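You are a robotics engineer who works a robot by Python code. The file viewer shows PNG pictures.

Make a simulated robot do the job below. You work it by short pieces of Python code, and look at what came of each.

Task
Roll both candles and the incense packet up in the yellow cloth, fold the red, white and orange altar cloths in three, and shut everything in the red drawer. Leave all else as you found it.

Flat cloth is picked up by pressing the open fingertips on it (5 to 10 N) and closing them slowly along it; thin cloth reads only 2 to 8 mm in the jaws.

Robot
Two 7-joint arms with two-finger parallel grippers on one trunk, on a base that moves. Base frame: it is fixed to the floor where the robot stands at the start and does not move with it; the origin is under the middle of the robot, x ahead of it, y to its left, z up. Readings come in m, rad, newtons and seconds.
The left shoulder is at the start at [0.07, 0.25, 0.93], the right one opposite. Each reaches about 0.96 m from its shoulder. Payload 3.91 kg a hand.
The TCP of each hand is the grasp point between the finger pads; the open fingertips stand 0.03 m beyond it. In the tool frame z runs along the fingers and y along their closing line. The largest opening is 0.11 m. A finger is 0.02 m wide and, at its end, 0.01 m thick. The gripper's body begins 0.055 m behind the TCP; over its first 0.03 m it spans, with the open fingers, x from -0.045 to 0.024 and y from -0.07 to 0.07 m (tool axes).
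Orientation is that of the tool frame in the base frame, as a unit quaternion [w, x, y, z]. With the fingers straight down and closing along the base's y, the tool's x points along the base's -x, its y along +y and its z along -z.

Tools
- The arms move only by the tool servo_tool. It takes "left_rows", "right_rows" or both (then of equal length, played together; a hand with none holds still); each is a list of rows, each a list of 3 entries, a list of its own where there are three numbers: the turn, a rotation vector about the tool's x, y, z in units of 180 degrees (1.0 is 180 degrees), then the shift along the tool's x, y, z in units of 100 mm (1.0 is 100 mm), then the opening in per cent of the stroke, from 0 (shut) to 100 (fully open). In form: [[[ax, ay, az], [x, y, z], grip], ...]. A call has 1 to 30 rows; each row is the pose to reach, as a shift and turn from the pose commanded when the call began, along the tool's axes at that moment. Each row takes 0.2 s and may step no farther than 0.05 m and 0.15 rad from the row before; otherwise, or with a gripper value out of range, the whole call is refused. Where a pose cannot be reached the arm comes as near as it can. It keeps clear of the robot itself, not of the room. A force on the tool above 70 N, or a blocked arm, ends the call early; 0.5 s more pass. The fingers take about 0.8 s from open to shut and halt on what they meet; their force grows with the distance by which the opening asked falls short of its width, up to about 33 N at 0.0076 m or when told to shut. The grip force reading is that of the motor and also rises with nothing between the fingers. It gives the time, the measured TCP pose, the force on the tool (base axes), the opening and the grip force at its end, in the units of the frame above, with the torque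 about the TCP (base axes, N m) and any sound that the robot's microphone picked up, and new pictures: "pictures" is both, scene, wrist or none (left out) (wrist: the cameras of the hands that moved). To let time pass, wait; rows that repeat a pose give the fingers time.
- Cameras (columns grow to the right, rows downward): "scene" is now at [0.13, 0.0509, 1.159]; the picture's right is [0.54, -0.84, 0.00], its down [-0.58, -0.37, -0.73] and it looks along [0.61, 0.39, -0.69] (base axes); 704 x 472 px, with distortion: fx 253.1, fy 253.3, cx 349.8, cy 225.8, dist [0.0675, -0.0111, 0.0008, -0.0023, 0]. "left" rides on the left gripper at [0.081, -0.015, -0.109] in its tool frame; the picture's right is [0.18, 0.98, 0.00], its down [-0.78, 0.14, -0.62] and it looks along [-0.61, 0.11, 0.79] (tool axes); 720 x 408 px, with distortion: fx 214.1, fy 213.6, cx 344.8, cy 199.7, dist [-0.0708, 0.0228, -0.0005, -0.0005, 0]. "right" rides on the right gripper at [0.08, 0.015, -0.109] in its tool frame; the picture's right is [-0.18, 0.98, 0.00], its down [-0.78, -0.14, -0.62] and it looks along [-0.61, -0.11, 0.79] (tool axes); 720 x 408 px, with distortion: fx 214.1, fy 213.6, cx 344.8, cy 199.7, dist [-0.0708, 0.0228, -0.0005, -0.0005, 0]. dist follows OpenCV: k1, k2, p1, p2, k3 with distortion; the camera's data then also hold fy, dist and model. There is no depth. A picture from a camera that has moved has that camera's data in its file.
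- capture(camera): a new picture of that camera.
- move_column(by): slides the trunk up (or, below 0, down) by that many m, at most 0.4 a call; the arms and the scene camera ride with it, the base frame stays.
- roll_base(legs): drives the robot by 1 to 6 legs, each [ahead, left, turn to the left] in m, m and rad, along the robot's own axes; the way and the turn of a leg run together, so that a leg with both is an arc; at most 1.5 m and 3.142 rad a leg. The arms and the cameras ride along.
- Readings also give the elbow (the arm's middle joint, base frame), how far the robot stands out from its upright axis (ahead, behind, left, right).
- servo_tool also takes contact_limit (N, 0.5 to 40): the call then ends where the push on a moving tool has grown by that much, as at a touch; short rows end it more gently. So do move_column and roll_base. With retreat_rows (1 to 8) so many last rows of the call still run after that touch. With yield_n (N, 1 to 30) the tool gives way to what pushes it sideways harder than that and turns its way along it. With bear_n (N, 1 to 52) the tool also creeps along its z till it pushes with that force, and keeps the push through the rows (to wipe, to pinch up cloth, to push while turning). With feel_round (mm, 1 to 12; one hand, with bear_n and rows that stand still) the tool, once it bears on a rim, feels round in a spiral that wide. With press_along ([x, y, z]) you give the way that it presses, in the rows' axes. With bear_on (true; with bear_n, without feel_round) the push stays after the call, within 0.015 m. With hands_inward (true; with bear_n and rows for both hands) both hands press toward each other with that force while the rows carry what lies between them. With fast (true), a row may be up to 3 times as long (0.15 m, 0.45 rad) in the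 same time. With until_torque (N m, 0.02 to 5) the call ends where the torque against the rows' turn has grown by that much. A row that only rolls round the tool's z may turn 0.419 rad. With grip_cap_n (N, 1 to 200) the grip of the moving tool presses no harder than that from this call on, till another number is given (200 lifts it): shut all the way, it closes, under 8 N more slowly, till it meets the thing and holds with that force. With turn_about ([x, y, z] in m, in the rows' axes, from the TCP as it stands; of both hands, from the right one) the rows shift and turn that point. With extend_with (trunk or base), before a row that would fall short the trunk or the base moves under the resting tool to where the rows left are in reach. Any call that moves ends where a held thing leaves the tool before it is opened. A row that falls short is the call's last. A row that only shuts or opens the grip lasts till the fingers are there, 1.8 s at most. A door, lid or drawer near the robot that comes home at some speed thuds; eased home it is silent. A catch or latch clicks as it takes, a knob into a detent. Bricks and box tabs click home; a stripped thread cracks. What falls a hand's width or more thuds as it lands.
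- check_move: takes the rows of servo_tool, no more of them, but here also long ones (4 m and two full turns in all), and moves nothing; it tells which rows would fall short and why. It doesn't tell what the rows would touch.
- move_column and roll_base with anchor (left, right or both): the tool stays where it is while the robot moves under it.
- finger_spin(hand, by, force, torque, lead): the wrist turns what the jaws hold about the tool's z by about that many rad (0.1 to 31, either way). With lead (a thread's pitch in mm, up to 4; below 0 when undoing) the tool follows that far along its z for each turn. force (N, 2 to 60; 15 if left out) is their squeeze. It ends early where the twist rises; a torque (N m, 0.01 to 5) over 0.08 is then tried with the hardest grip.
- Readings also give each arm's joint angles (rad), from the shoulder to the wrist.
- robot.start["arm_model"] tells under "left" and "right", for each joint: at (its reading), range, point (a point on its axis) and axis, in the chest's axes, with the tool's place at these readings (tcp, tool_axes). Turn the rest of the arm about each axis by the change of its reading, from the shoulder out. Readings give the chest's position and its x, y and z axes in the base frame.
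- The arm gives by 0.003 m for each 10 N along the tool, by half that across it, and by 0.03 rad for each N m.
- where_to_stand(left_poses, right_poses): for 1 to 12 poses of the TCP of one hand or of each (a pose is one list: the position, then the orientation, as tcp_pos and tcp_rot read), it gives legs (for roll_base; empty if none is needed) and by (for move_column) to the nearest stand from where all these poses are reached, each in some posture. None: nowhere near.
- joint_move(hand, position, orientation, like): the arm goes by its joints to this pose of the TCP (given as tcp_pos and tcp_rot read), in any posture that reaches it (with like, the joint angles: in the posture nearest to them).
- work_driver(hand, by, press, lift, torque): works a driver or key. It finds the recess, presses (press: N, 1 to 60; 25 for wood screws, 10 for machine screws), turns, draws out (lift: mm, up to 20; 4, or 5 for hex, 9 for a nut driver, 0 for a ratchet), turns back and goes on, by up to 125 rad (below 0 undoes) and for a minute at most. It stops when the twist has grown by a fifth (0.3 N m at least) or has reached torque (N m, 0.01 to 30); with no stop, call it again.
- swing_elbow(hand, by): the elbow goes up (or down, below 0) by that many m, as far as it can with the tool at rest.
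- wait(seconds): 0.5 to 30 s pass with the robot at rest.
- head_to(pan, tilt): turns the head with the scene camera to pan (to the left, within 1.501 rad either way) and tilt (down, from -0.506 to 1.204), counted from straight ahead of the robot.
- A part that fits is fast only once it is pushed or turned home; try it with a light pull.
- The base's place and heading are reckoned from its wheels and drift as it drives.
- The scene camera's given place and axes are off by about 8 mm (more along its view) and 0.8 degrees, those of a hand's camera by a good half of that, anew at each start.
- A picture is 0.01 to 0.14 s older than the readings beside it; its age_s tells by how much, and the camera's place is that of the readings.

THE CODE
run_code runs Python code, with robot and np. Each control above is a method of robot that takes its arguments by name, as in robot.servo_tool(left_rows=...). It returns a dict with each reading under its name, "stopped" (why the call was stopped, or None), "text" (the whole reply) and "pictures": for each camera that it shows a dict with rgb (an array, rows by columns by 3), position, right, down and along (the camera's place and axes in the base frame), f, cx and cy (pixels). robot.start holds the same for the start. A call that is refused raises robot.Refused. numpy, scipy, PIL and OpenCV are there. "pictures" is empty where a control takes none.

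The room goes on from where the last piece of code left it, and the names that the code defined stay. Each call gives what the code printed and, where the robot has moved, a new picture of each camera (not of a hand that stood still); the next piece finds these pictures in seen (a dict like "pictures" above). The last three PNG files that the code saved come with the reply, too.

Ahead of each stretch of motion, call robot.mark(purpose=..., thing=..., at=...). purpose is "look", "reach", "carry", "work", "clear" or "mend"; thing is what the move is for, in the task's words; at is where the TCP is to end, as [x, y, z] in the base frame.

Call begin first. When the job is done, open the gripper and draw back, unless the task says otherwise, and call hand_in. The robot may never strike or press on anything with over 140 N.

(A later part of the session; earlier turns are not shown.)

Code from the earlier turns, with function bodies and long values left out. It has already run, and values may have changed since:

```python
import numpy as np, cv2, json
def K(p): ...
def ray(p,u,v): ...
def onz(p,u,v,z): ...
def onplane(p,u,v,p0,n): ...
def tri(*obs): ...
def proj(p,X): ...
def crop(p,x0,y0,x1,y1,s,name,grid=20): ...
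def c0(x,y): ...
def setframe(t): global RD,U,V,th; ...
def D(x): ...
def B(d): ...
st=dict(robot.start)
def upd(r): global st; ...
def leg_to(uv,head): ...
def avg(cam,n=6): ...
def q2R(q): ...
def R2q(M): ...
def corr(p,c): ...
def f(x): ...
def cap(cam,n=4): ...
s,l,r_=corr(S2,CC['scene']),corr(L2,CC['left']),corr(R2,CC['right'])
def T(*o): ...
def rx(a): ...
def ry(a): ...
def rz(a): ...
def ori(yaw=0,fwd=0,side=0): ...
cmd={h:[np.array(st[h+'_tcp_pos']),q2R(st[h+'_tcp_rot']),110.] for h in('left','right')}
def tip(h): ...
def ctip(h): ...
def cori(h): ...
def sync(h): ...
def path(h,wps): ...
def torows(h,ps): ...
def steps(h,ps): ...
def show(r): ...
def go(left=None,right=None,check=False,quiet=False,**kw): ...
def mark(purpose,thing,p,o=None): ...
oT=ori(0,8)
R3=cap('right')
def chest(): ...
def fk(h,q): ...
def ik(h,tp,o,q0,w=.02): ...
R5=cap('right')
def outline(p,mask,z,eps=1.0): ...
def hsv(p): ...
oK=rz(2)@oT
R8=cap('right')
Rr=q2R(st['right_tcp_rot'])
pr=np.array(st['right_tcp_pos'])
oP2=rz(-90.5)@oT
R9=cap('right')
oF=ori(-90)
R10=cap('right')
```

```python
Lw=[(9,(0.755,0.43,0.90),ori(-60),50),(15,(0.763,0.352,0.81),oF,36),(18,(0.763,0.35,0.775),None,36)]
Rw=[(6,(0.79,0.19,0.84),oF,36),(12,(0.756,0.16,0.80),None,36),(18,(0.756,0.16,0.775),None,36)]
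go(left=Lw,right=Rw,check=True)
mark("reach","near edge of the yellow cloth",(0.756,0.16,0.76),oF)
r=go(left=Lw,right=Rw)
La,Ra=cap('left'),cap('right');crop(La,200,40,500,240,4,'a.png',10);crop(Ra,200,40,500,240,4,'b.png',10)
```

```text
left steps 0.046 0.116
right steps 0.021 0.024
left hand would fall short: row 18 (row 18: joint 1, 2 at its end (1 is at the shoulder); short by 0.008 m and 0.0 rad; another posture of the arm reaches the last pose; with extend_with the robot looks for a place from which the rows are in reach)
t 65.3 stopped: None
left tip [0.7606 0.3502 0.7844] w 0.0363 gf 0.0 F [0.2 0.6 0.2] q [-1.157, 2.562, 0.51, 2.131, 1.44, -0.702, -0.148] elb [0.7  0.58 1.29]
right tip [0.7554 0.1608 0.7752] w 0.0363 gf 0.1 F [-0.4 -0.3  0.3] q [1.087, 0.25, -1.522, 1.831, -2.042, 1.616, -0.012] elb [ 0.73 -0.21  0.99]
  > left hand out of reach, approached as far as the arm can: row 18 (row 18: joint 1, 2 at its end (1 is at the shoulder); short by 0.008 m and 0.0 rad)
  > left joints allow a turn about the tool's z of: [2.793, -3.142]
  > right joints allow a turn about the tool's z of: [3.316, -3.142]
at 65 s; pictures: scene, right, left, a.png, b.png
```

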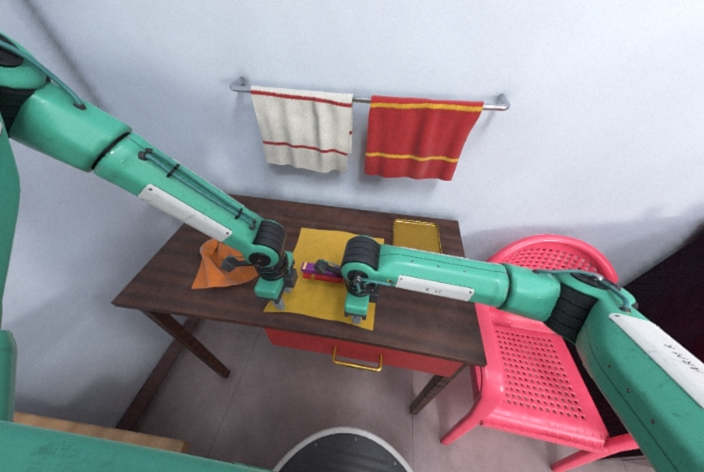

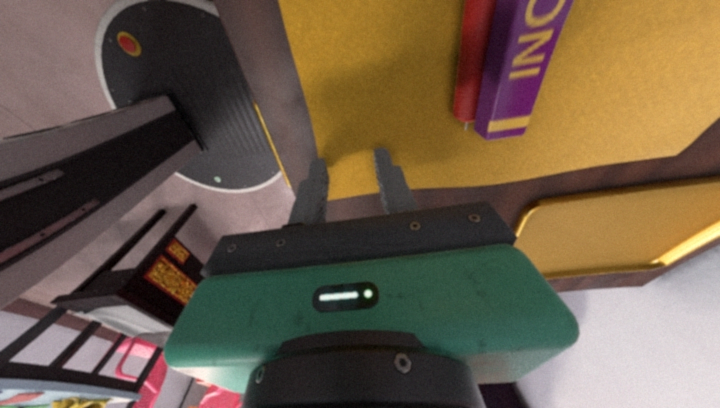

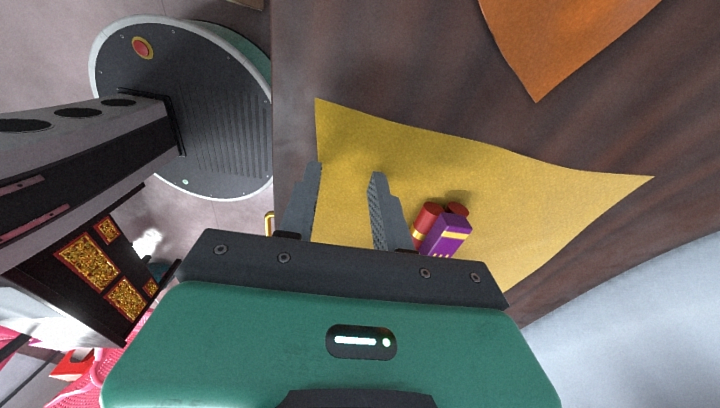

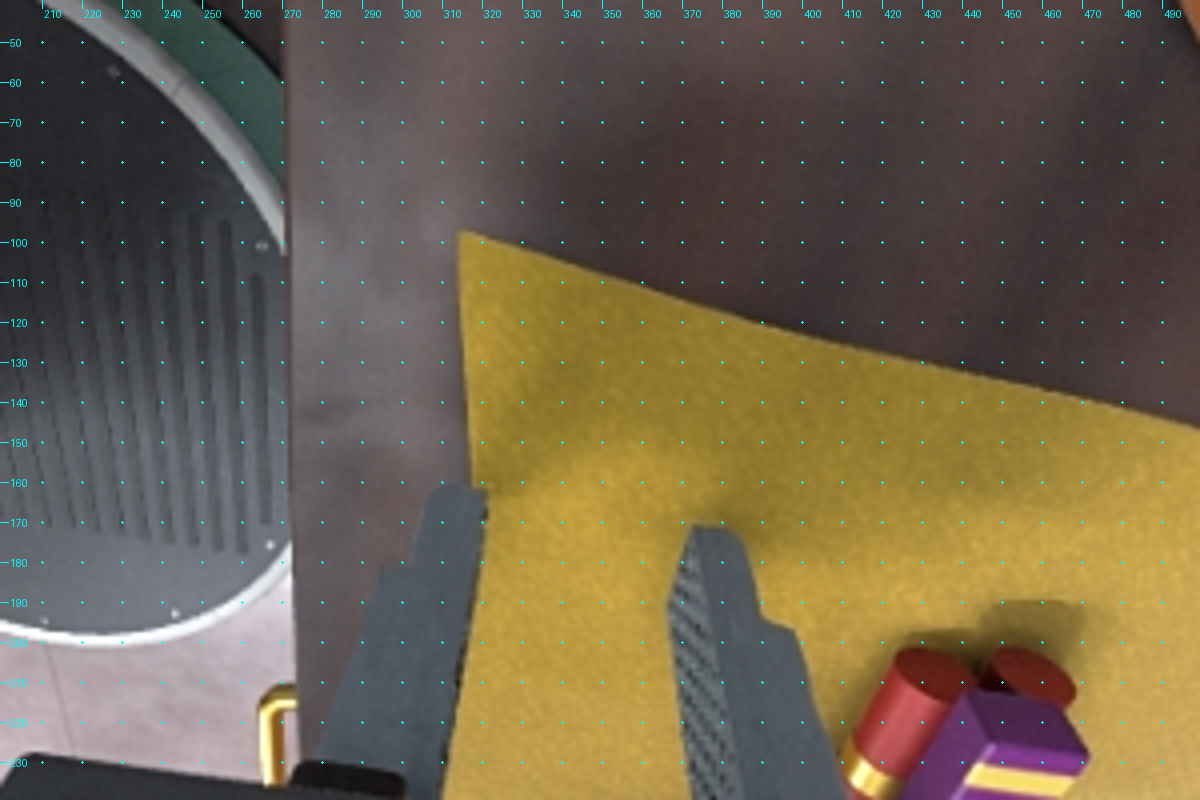

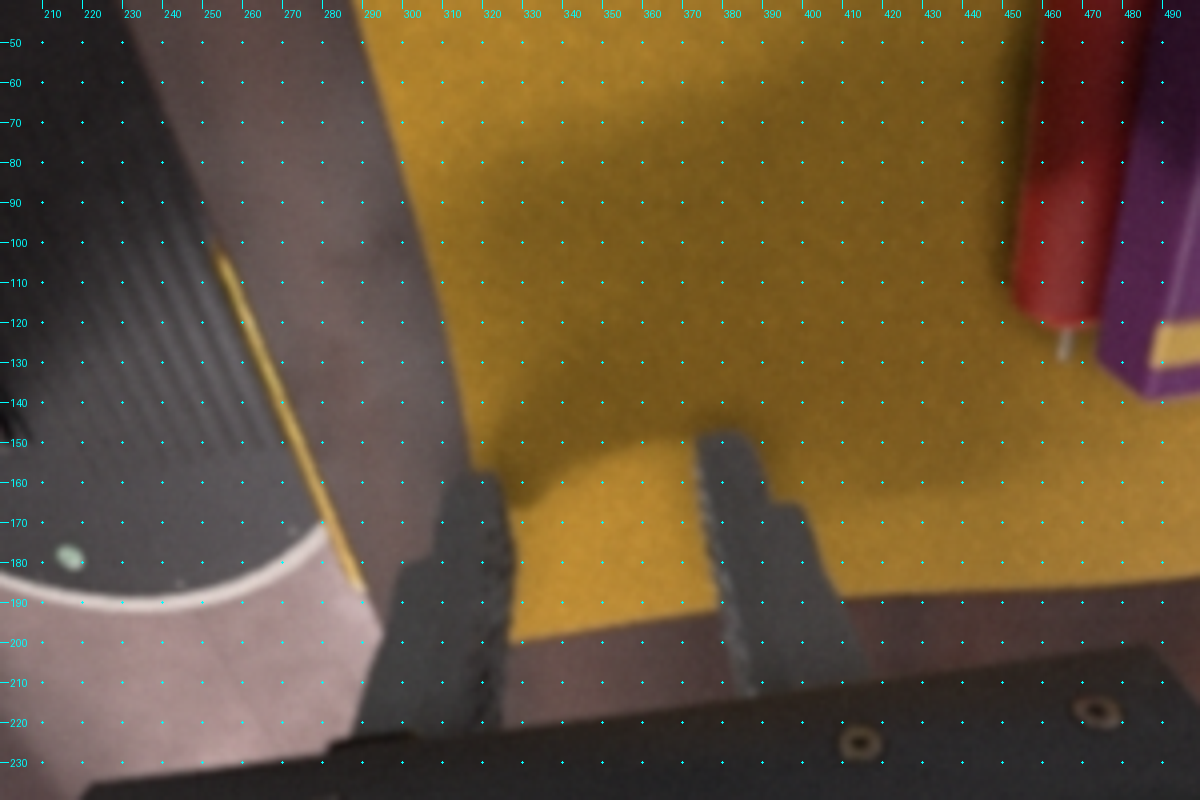

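```python
print('L edge',[D(onz(La,*uv,.759)) for uv in [(314.5,97),(317.5,158),(655,176)]])
print('R edge',[D(onz(Ra,*uv,.759)) for uv in [(289,42),(305,100),(317,155),(327,200)]])
print('column',[D(onz(La,*uv,.27)) for uv in [(168,98),(178,155),(115,90)]], 'rim',[D(onz(La,*uv,.27)) for uv in [(89,70),(220,200),(170,15)]])
mark("mend","left arm posture at the yellow cloth",tip('left'),oF)
r=upd(robot.swing_elbow(hand='left',by=-0.28));show(r)
```

```text
L edge [array([0.7323, 0.3958, 0.759 ]), array([0.7394, 0.3481, 0.759 ]), array([1.046, 0.386, 0.759])]
R edge [array([0.7307, 0.2411, 0.759 ]), array([0.7304, 0.2051, 0.759 ]), array([0.7272, 0.1606, 0.759 ]), array([0.7239, 0.1115, 0.759 ])]
column [array([0.2597, 0.2174, 0.27  ]), array([0.2366, 0.0289, 0.27  ]), array([0.1136, 0.2145, 0.27  ])] rim [array([0.0705, 0.2549, 0.27  ]), array([ 0.3499, -0.1488,  0.27  ]), array([0.3247, 0.4147, 0.27  ])]
t 65.8 stopped: None
left tip [0.7605 0.3509 0.7848] w 0.0363 gf 0.0 F [0.2 0.3 0.2] q [-1.155, 2.553, 0.51, 2.131, 1.44, -0.695, -0.155] elb [0.7  0.58 1.29]
right tip [0.7554 0.1608 0.7753] w 0.0363 gf 0.0 F [-0.4 -0.4  0.3] q [1.087, 0.25, -1.522, 1.831, -2.042, 1.616, -0.012] elb [ 0.73 -0.21  0.99]
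  > left hand out of reach, approached as far as the arm can: row 1
at 66 s; pictures: scene
```

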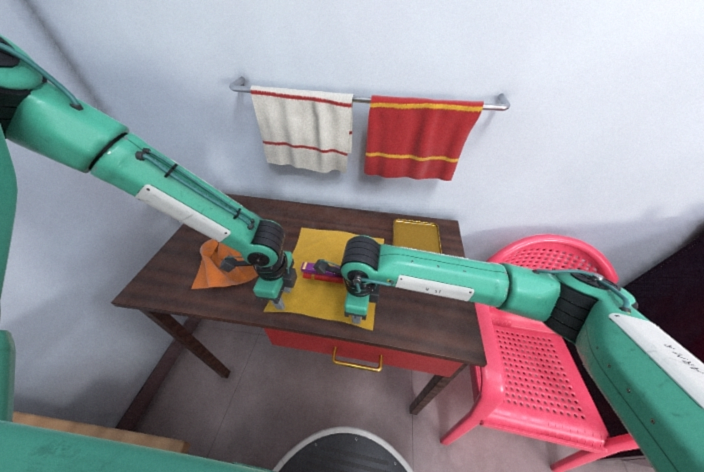

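```python
sync('left')
ql=np.array(st['left_joint angles'])
q1,e,el=ik('left',(0.76,0.39,0.87),oF,ql);print(q1,e,el)
for like in ([0.47,0.79,-0.82,2.14,0.89,-1.78,-0.57],[1.0,0.7,-1.3,2.1,1.2,-1.4,-0.4],[0.7,0.9,-1.0,2.1,1.1,-1.6,-0.3]):
    q2,e,el=ik('left',(0.763,0.36,0.85),oF,np.array(like));print('end',q2,e,el)
    for t in np.linspace(0,1,6):
        p,M,pts=fk('left',q1+(q2-q1)*t);print('   ',D(p+M[:,2]*.03).round(2),D(M[:,2]).round(2),D(pts[3]).round(2))
```

```text
[-0.9221  2.3846  0.4928  2.2049  1.6433 -0.8385 -0.4011] 0.000172084704660247 [0.6337 0.6363 1.3363]
end [ 0.6161  0.7988 -0.7227  2.1834  1.0797 -1.9436 -0.5536] 6.841792593758249e-05 [0.5649 0.6467 0.9441]
    [0.76 0.39 0.87] [ 0.  0. -1.] [0.63 0.64 1.34]
    [0.76 0.53 0.9 ] [ 0.06  0.13 -0.99] [0.51 0.72 1.32]
    [0.72 0.59 0.89] [ 0.03  0.12 -0.99] [0.43 0.76 1.23]
    [0.7  0.57 0.85] [-0.02  0.04 -1.  ] [0.41 0.77 1.11]
    [0.73 0.48 0.82] [-0.05 -0.03 -1.  ] [0.46 0.73 1.  ]
    [0.76 0.36 0.85] [ 0. -0. -1.] [0.56 0.65 0.94]
end [ 1.0724  0.9837 -1.29    2.1833  1.2693 -1.608  -0.4111] 4.4129222879786144e-05 [0.5975 0.6914 1.0622]
    [0.76 0.39 0.87] [ 0.  0. -1.] [0.63 0.64 1.34]
    [0.75 0.54 0.91] [ 0.07  0.12 -0.99] [0.51 0.71 1.34]
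    [0.71 0.59 0.89] [ 0.04  0.07 -1.  ] [0.42 0.76 1.26]
    [0.71 0.55 0.85] [ 0.   -0.06 -1.  ] [0.41 0.77 1.15]
    [0.73 0.45 0.83] [-0.03 -0.12 -0.99] [0.48 0.75 1.07]
    [0.76 0.36 0.85] [ 0. -0. -1.] [0.6  0.69 1.06]
end [ 0.829   0.9191 -0.9966  2.1834  1.1901 -1.7649 -0.4671] 5.662019539169831e-05 [0.5822 0.677  1.006 ]
    [0.76 0.39 0.87] [ 0.  0. -1.] [0.63 0.64 1.34]
    [0.76 0.54 0.91] [ 0.06  0.12 -0.99] [0.51 0.71 1.33]
    [0.72 0.59 0.89] [ 0.03  0.1  -0.99] [0.43 0.76 1.25]
    [0.7  0.56 0.85] [-0.01 -0.01 -1.  ] [0.41 0.77 1.14]
    [0.73 0.47 0.83] [-0.04 -0.07 -1.  ] [0.47 0.74 1.04]
    [0.76 0.36 0.85] [ 0. -0. -1.] [0.58 0.68 1.01]
at 66 s; pictures: none, as the robot has not moved
```

```python
def jmove(h,tp,o,like):
    pg=B(np.array(tp)-o[:,2]*.03)
    r=upd(robot.joint_move(hand=h,position=pg.tolist(),orientation=[float(a) for a in R2q(RD@o)],like=[float(a) for a in like]))
    cmd[h][0]=pg;cmd[h][1]=RD@o;show(r);return r
mark("mend","left arm posture at the yellow cloth",(0.763,0.36,0.87),oF)
go(left=[(5,(0.76,0.38,0.88),oF,None)],quiet=True)
r=jmove('left',(0.763,0.36,0.87),oF,[0.95,0.98,-1.13,2.19,1.27,-1.7,-0.45])
```

```text
t 71.9 stopped: None
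left tip [0.7634 0.3603 0.87  ] w 0.0363 gf 0.1 F [ 0.3  0.1 -0.1] q [0.967, 0.953, -1.103, 2.204, 1.267, -1.733, -0.415] elb [0.59 0.69 1.04]
right tip [0.7555 0.161  0.7752] w 0.0363 gf 0.1 F [-0.2 -0.4 -0.1] q [1.087, 0.25, -1.522, 1.831, -2.042, 1.616, -0.012] elb [ 0.73 -0.21  0.99]
at 72 s; pictures: scene, left
```

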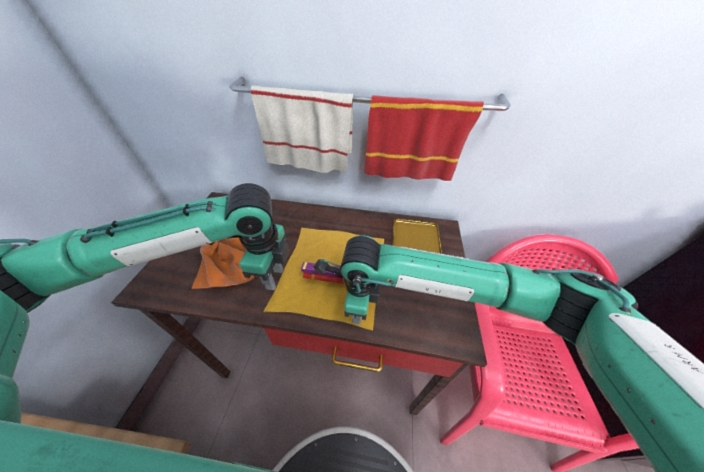

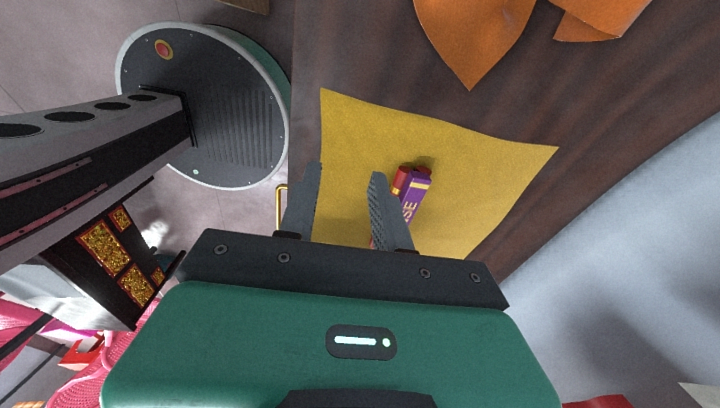

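```python
mark("reach","near edge of the yellow cloth",(0.753,0.16,0.758),oF)
go(left=[(8,(0.765,0.348,0.764),oF,36)],right=[(4,None,None,36),(8,(0.753,0.16,0.764),oF,36)],quiet=True)
r=go(left=[(4,None,None,36)],right=[(4,None,None,36)],bear_n=7,grip_cap_n=200)
La,Ra=cap('left'),cap('right');crop(La,240,80,460,240,5,'a.png',10);crop(Ra,240,80,460,240,5,'b.png',10)
```

```text
t 75.0 stopped: None
left tip [0.7649 0.3483 0.7632] w 0.0363 gf 0.0 F [-0.9  2.1  8.9] q [0.817, 0.895, -1.21, 2.087, 1.052, -1.573, -0.464] elb [0.58 0.67 0.99]
right tip [0.7519 0.1609 0.7619] w 0.0363 gf 0.1 F [-0.1 -0.6  6.8] q [1.07, 0.25, -1.538, 1.82, -2.063, 1.595, -0.016] elb [ 0.73 -0.21  0.98]
  > left joints allow a turn about the tool's z of: [2.618, -3.84]
  > right joints allow a turn about the tool's z of: [3.316, -3.142]
at 75 s; pictures: scene, right, left, a.png, b.png
```

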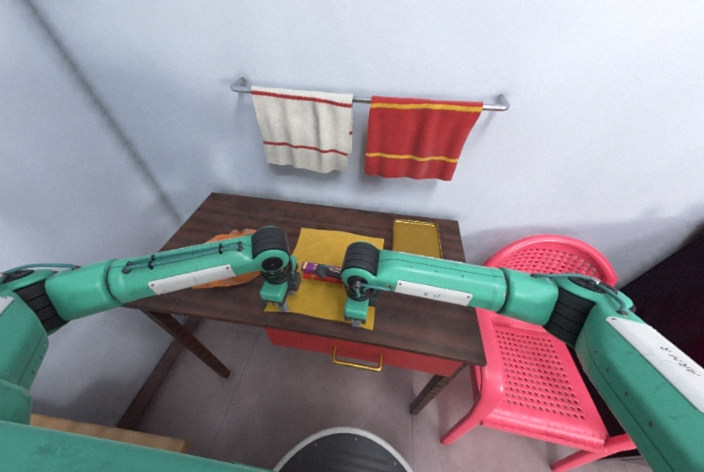

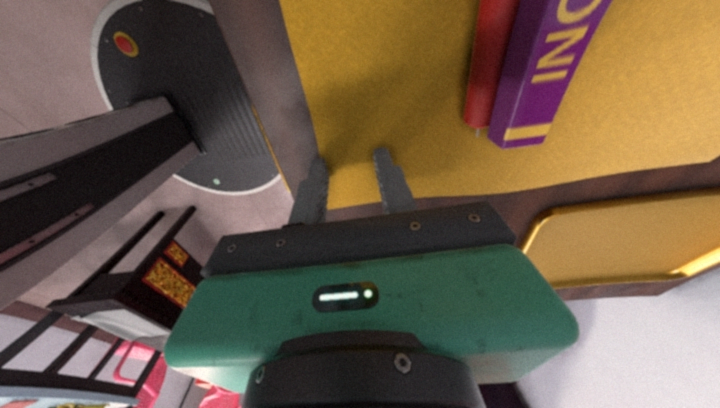

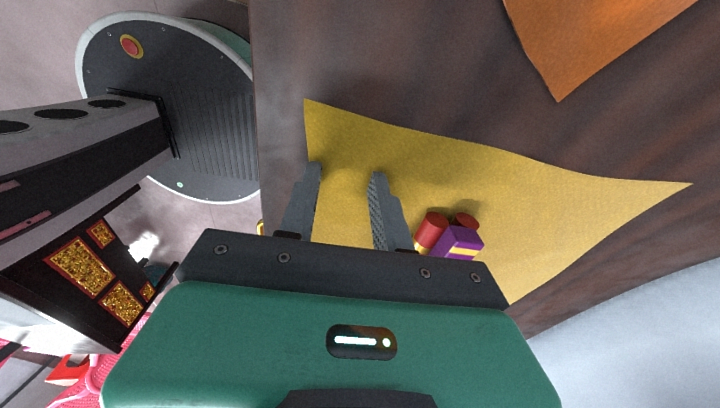

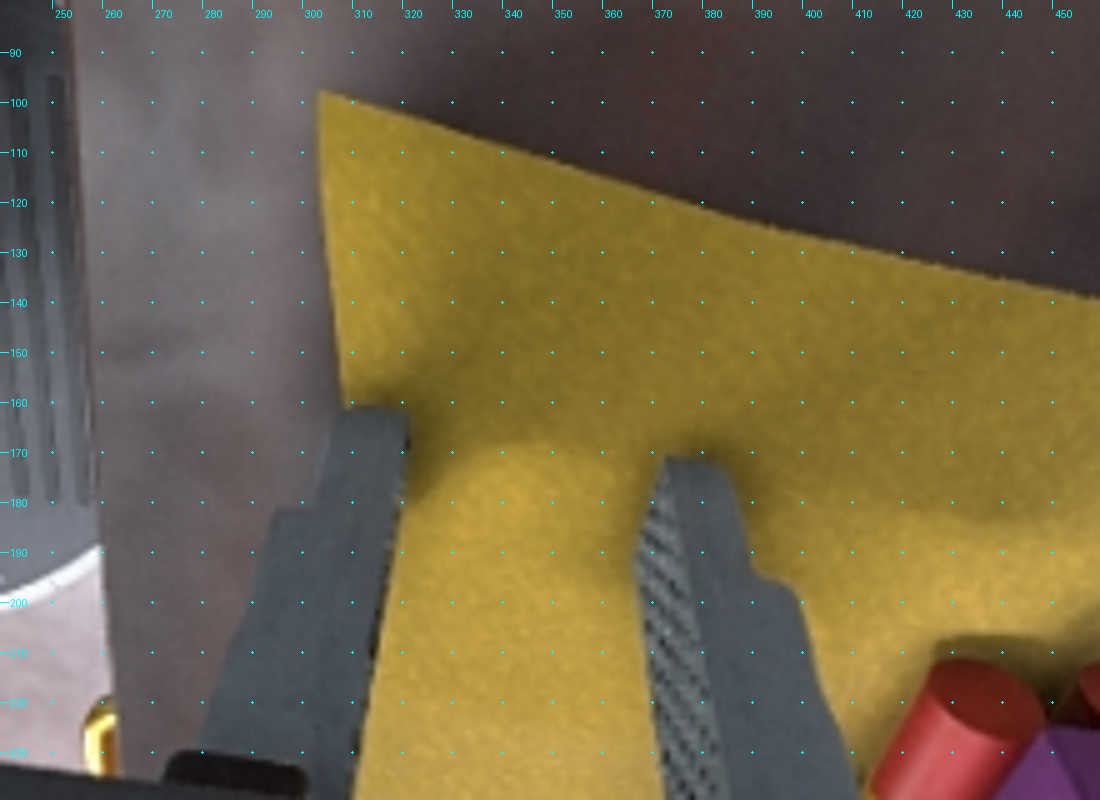

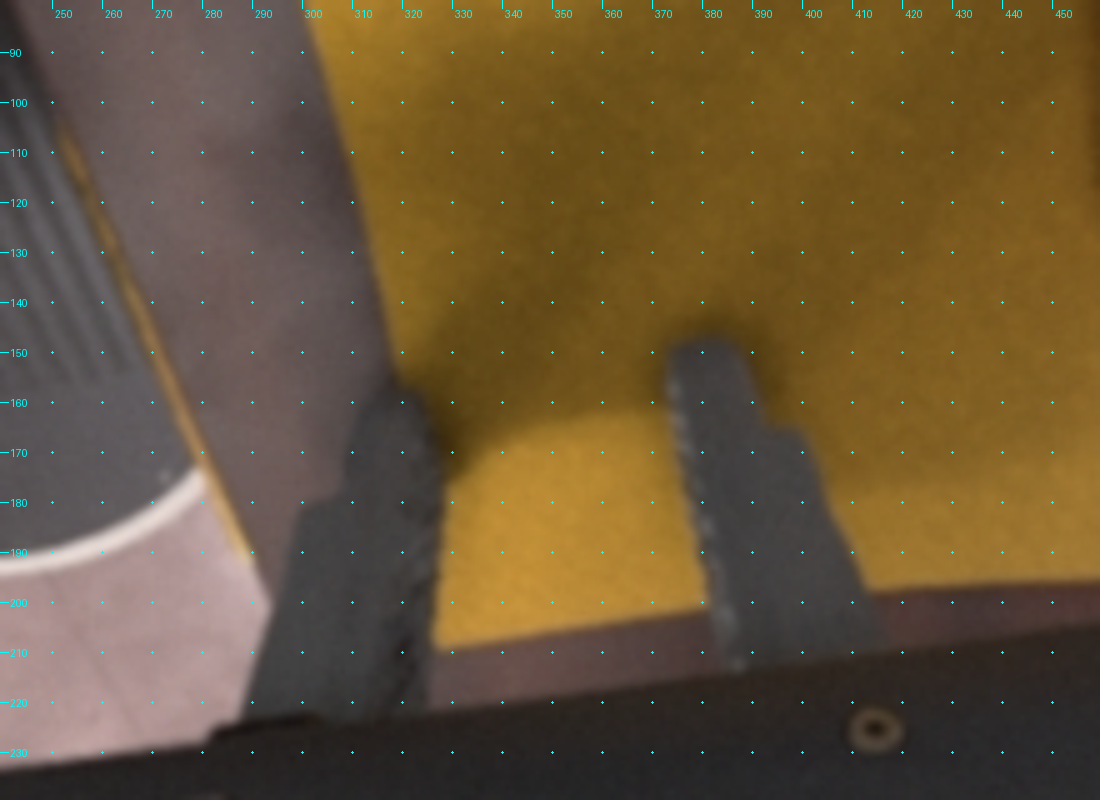

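```python
def pinch(hs,dirs,n=6,N=7,gend=6):
    w={}
    for h,d in zip(hs,dirs):
        p=ctip(h);g=cmd[h][2]
        w[h]=[(n,p+np.array(d)*(g-gend)/2000,None,gend),(n+1,None,None,0)]
    return go(**w,bear_n=N)
mark("work","near edge of the yellow cloth",(0.768,0.16,0.762),oF)
r=pinch(['left','right'],[(1,0,0),(1,0,0)])
La,Ra=cap('left'),cap('right');crop(La,240,80,460,240,5,'a.png',10);crop(Ra,240,80,460,240,5,'b.png',10)
```

```text
t 81.5 stopped: None
left tip [0.7802 0.3484 0.7631] w 0.0019 gf 32.9 F [-1.3 -0.9  6.9] q [0.831, 0.88, -1.201, 2.044, 1.066, -1.569, -0.494] elb [0.59 0.67 0.99]
right tip [0.7658 0.1616 0.7618] w 0.0078 gf 10.8 F [-2.   0.1  7.3] q [1.079, 0.246, -1.529, 1.78, -2.047, 1.585, -0.054] elb [ 0.73 -0.21  0.99]
  > left joints allow a turn about the tool's z of: [2.618, -3.84]
  > right joints allow a turn about the tool's z of: [3.316, -2.967]
at 82 s; pictures: scene, right, left, a.png, b.png
```

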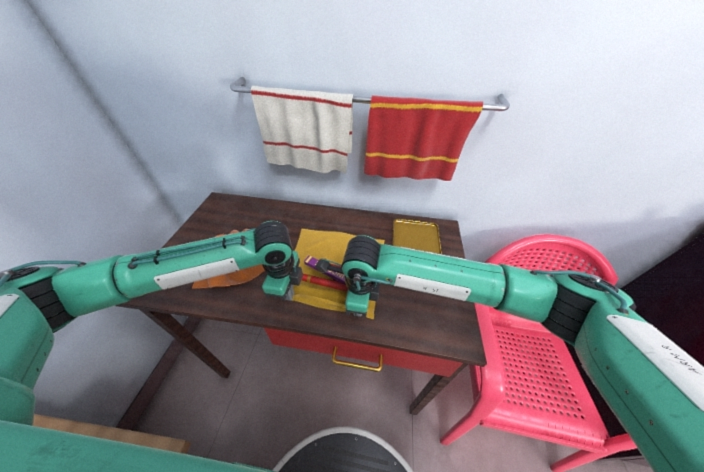

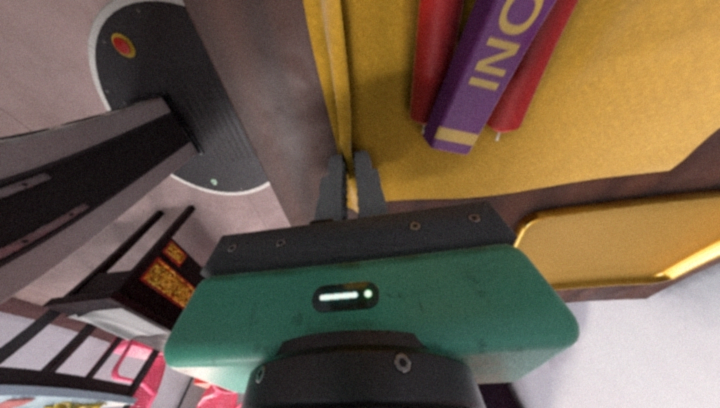

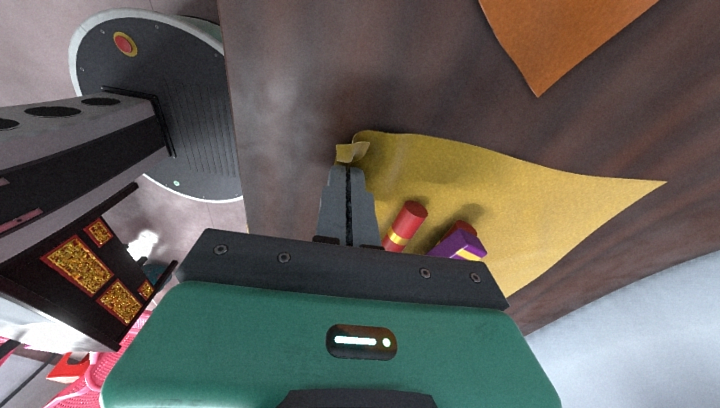

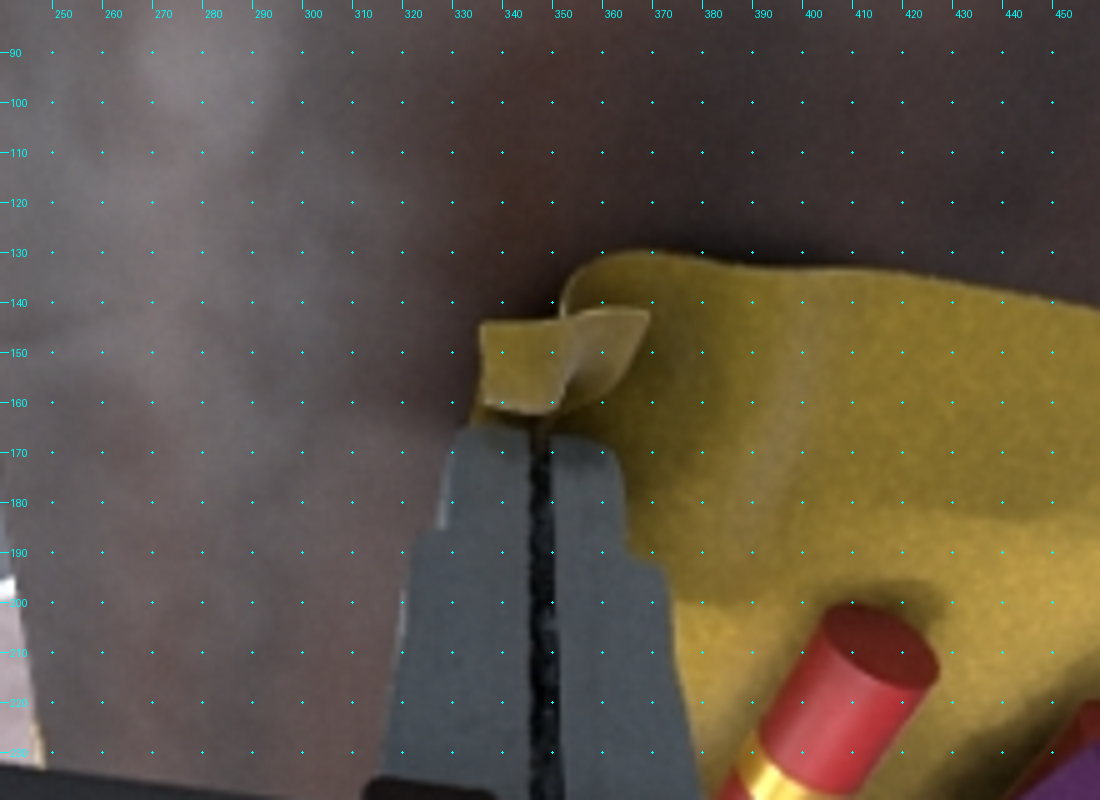

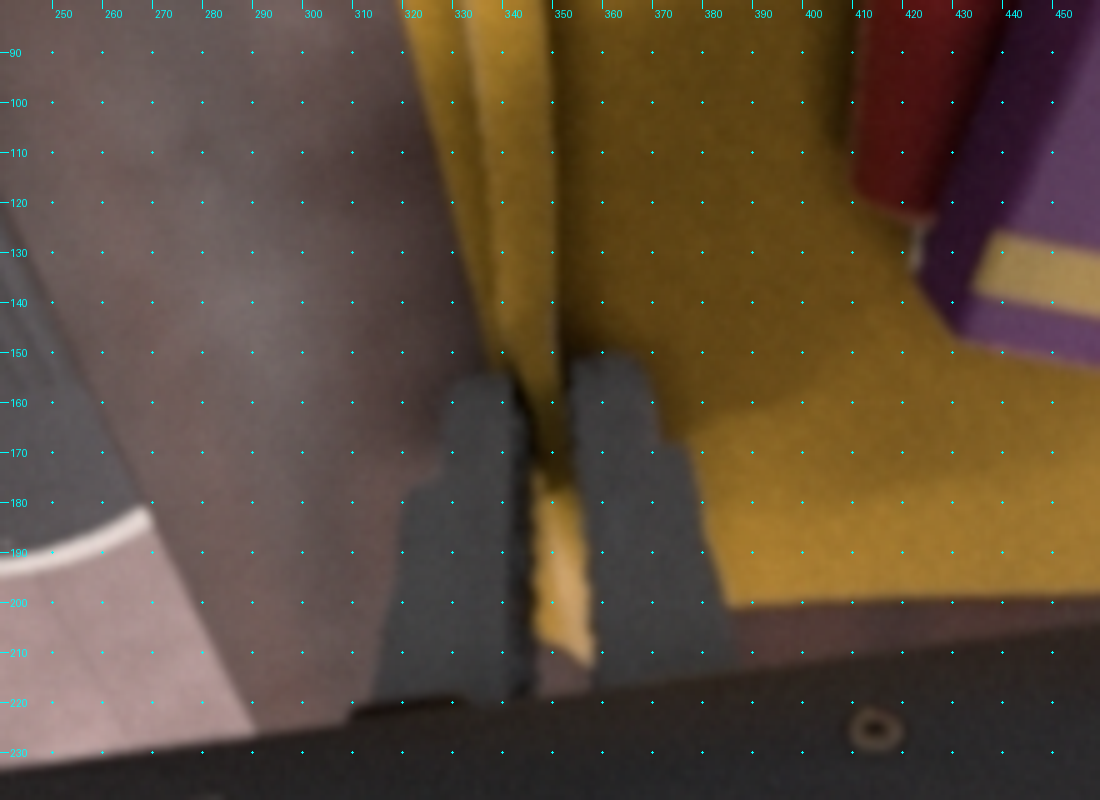

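```python
r=go(right=[(1,None,None,0)],grip_cap_n=200)
La,Ra,Sa=cap('left'),cap('right'),cap('scene');crop(La,300,100,540,280,5,'a.png',10);crop(Ra,280,0,620,240,4,'b.png',10);crop(Sa,260,215,400,335,8,'c.png',10)
```

```text
t 81.9 stopped: None
left tip [0.7801 0.3483 0.7631] w 0.0019 gf 32.9 F [-1.2 -0.5  6.2] q [0.831, 0.88, -1.201, 2.044, 1.066, -1.569, -0.494] elb [0.59 0.67 0.99]
right tip [0.7658 0.1616 0.7618] w 0.0078 gf 11.2 F [-1.9  0.1  6.9] q [1.079, 0.246, -1.529, 1.78, -2.047, 1.585, -0.054] elb [ 0.73 -0.21  0.99]
  > right joints allow a turn about the tool's z of: [3.316, -2.967]
at 82 s; pictures: scene, a.png, b.png, c.png
```

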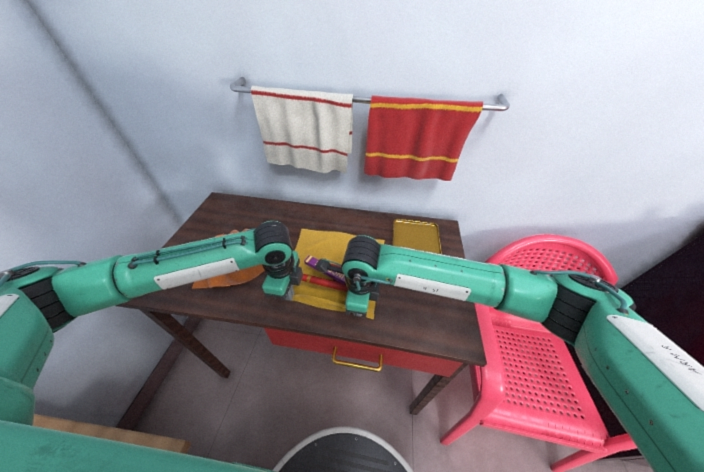

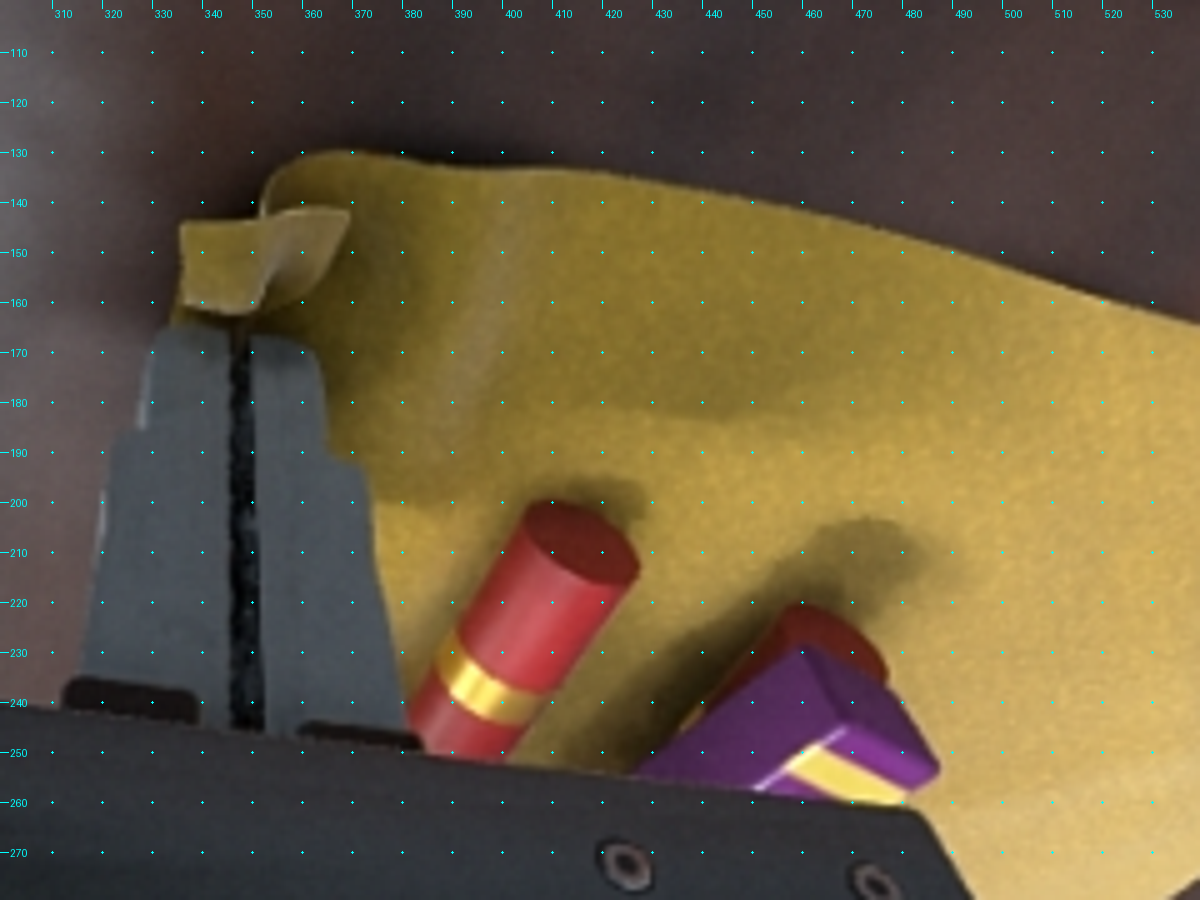

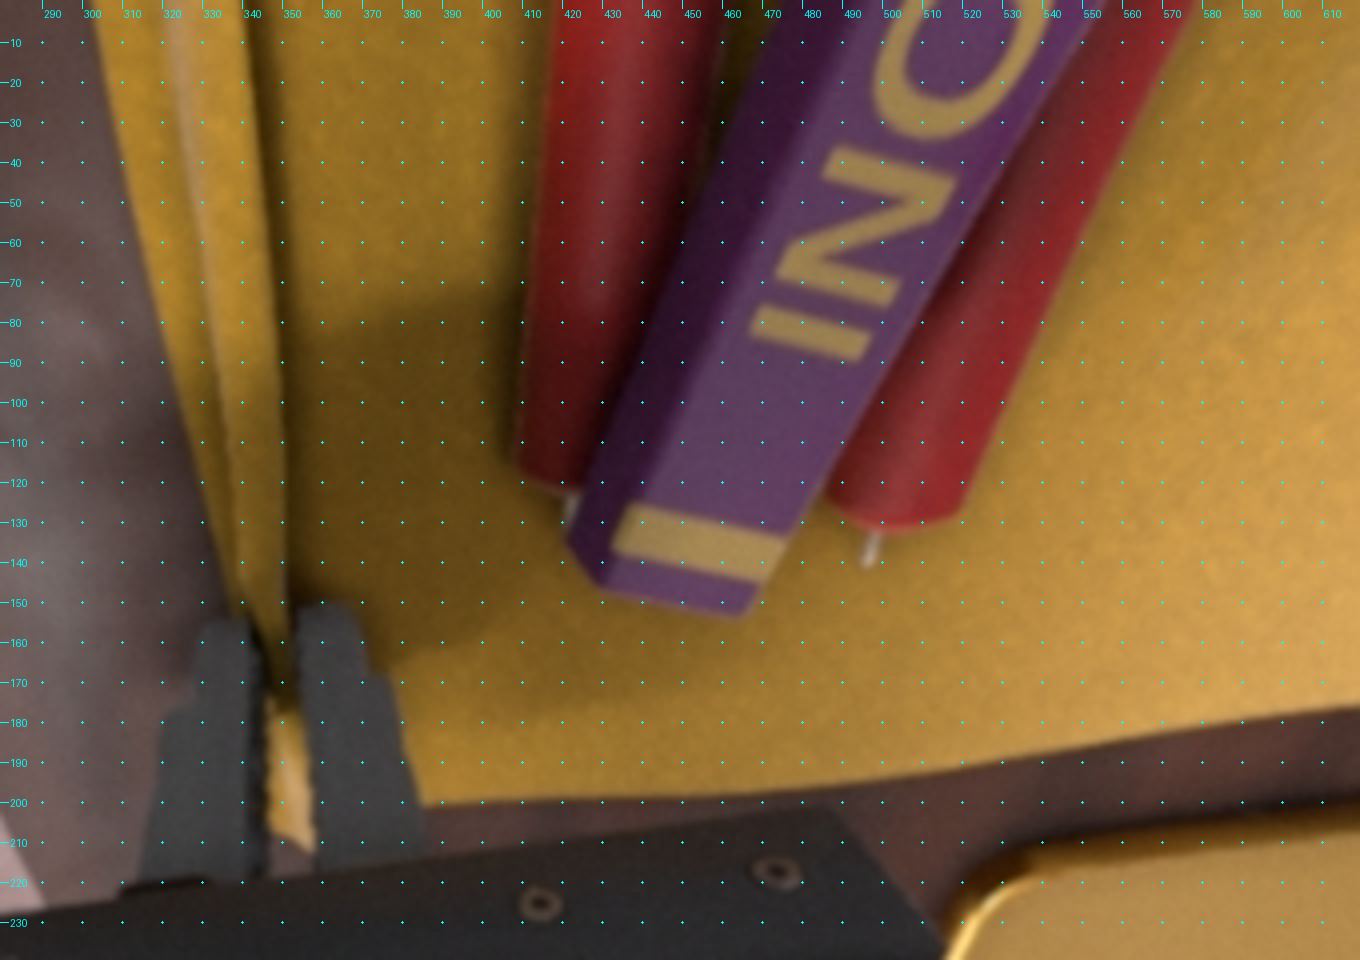

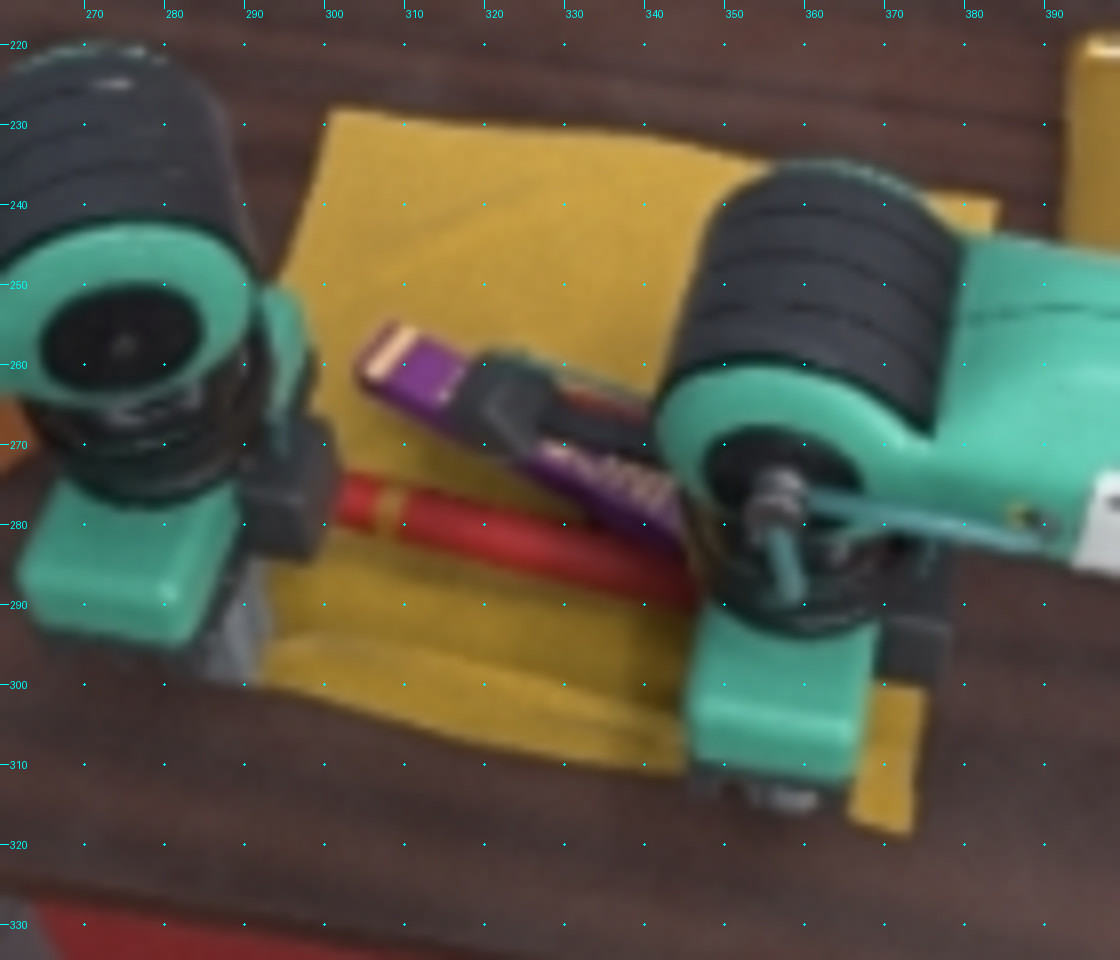

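```python
zc=.7715
print('near candle L end',D(onz(La,416,208.5,zc)),'R end',D(onz(Ra,422,122,zc)),'S',D(onz(Sa,303,276.5,zc)),D(onz(Sa,344,286,zc)))
print('far candle L end',D(onz(La,464,229,zc)),'R end',D(onz(Ra,498,131,zc)))
print('pk L top corners',T((La,469,245),(Sa,304.5,259.5)),T((La,487.5,253.5),(Sa,308.7,254.5)))
for z in(.785,.795,.803): print(z,'pk R top',D(onz(Ra,430,146,z)),D(onz(Ra,465,153.5,z)))
print('far corners',D(onz(Sa,301,228,.761)),D(onz(Sa,384.3,239.6,.761)))
```

```text
near candle L end [0.8422 0.333  0.7715] R end [0.8177 0.184  0.7715] S [0.8377 0.3275 0.7715] [0.8266 0.2074 0.7715]
far candle L end [0.8934 0.318  0.7715] R end [0.8691 0.1693 0.7715]
pk L top corners (array([0.875 , 0.3305, 0.8023]), [0.0006, 0.0006]) (array([0.8944, 0.3237, 0.8023]), [0.0008, 0.0008])
0.785 pk R top [0.8192 0.1728 0.785 ] [0.8421 0.1637 0.785 ]
0.795 pk R top [0.816  0.1779 0.795 ] [0.8371 0.1695 0.795 ]
0.803 pk R top [0.8134 0.182  0.803 ] [0.833  0.1742 0.803 ]
far corners [1.0293 0.3929 0.761 ] [1.0248 0.1077 0.761 ]
at 82 s; pictures: none, as the robot has not moved
```

```python
o1=ori(-90,-12)
Lw=[(3,(0.786,0.347,0.782),None,0),(7,(0.806,0.346,0.805),ori(-90,-6),0),(11,(0.826,0.346,0.814),o1,0)]
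Rw=[(3,(0.773,0.163,0.784),None,0),(7,(0.796,0.164,0.809),ori(-90,-6),0),(11,(0.822,0.164,0.819),o1,0)]
go(left=Lw+[(20,(0.865,0.346,0.79),ori(-90,-45),0)],right=Rw+[(20,(0.865,0.164,0.79),ori(-90,-45),0)],check=True)
mark("work","yellow cloth over the candles and packet",(0.822,0.164,0.819),o1)
r=go(left=Lw,right=Rw,grip_cap_n=200)
def look(a=(240,60,540,280),b=(260,0,620,240),c=(255,205,405,335)):
    global La,Ra,Sa
    La,Ra,Sa=cap('left'),cap('right'),cap('scene')
    for p,bx,n in((La,a,'a.png'),(Ra,b,'b.png'),(Sa,c,'c.png')):
        if bx: crop(p,*bx,max(2,min(8,1200//(bx[2]-bx[0]))),n,10 if bx[2]-bx[0]<320 else 20)
look()
```

```text
left steps 0.009 0.064
right steps 0.01 0.064
every row is in reach
t 84.5 stopped: None
left tip [0.8259 0.3458 0.8105] w 0.0019 gf 32.8 F [0.1 0.6 0. ] q [0.969, 0.766, -1.148, 1.82, 1.323, -1.773, -0.595] elb [0.64 0.63 1.01]
right tip [0.8231 0.1637 0.8168] w 0.0074 gf 9.9 F [-0.2  0.2  0.1] q [1.169, 0.194, -1.407, 1.545, -1.775, 1.688, -0.253] elb [ 0.75 -0.19  1.02]
  > left joints allow a turn about the tool's z of: [2.443, -3.665]
  > right joints allow a turn about the tool's z of: [3.316, -2.618]
at 85 s; pictures: scene, right, left, a.png, b.png, c.png
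```

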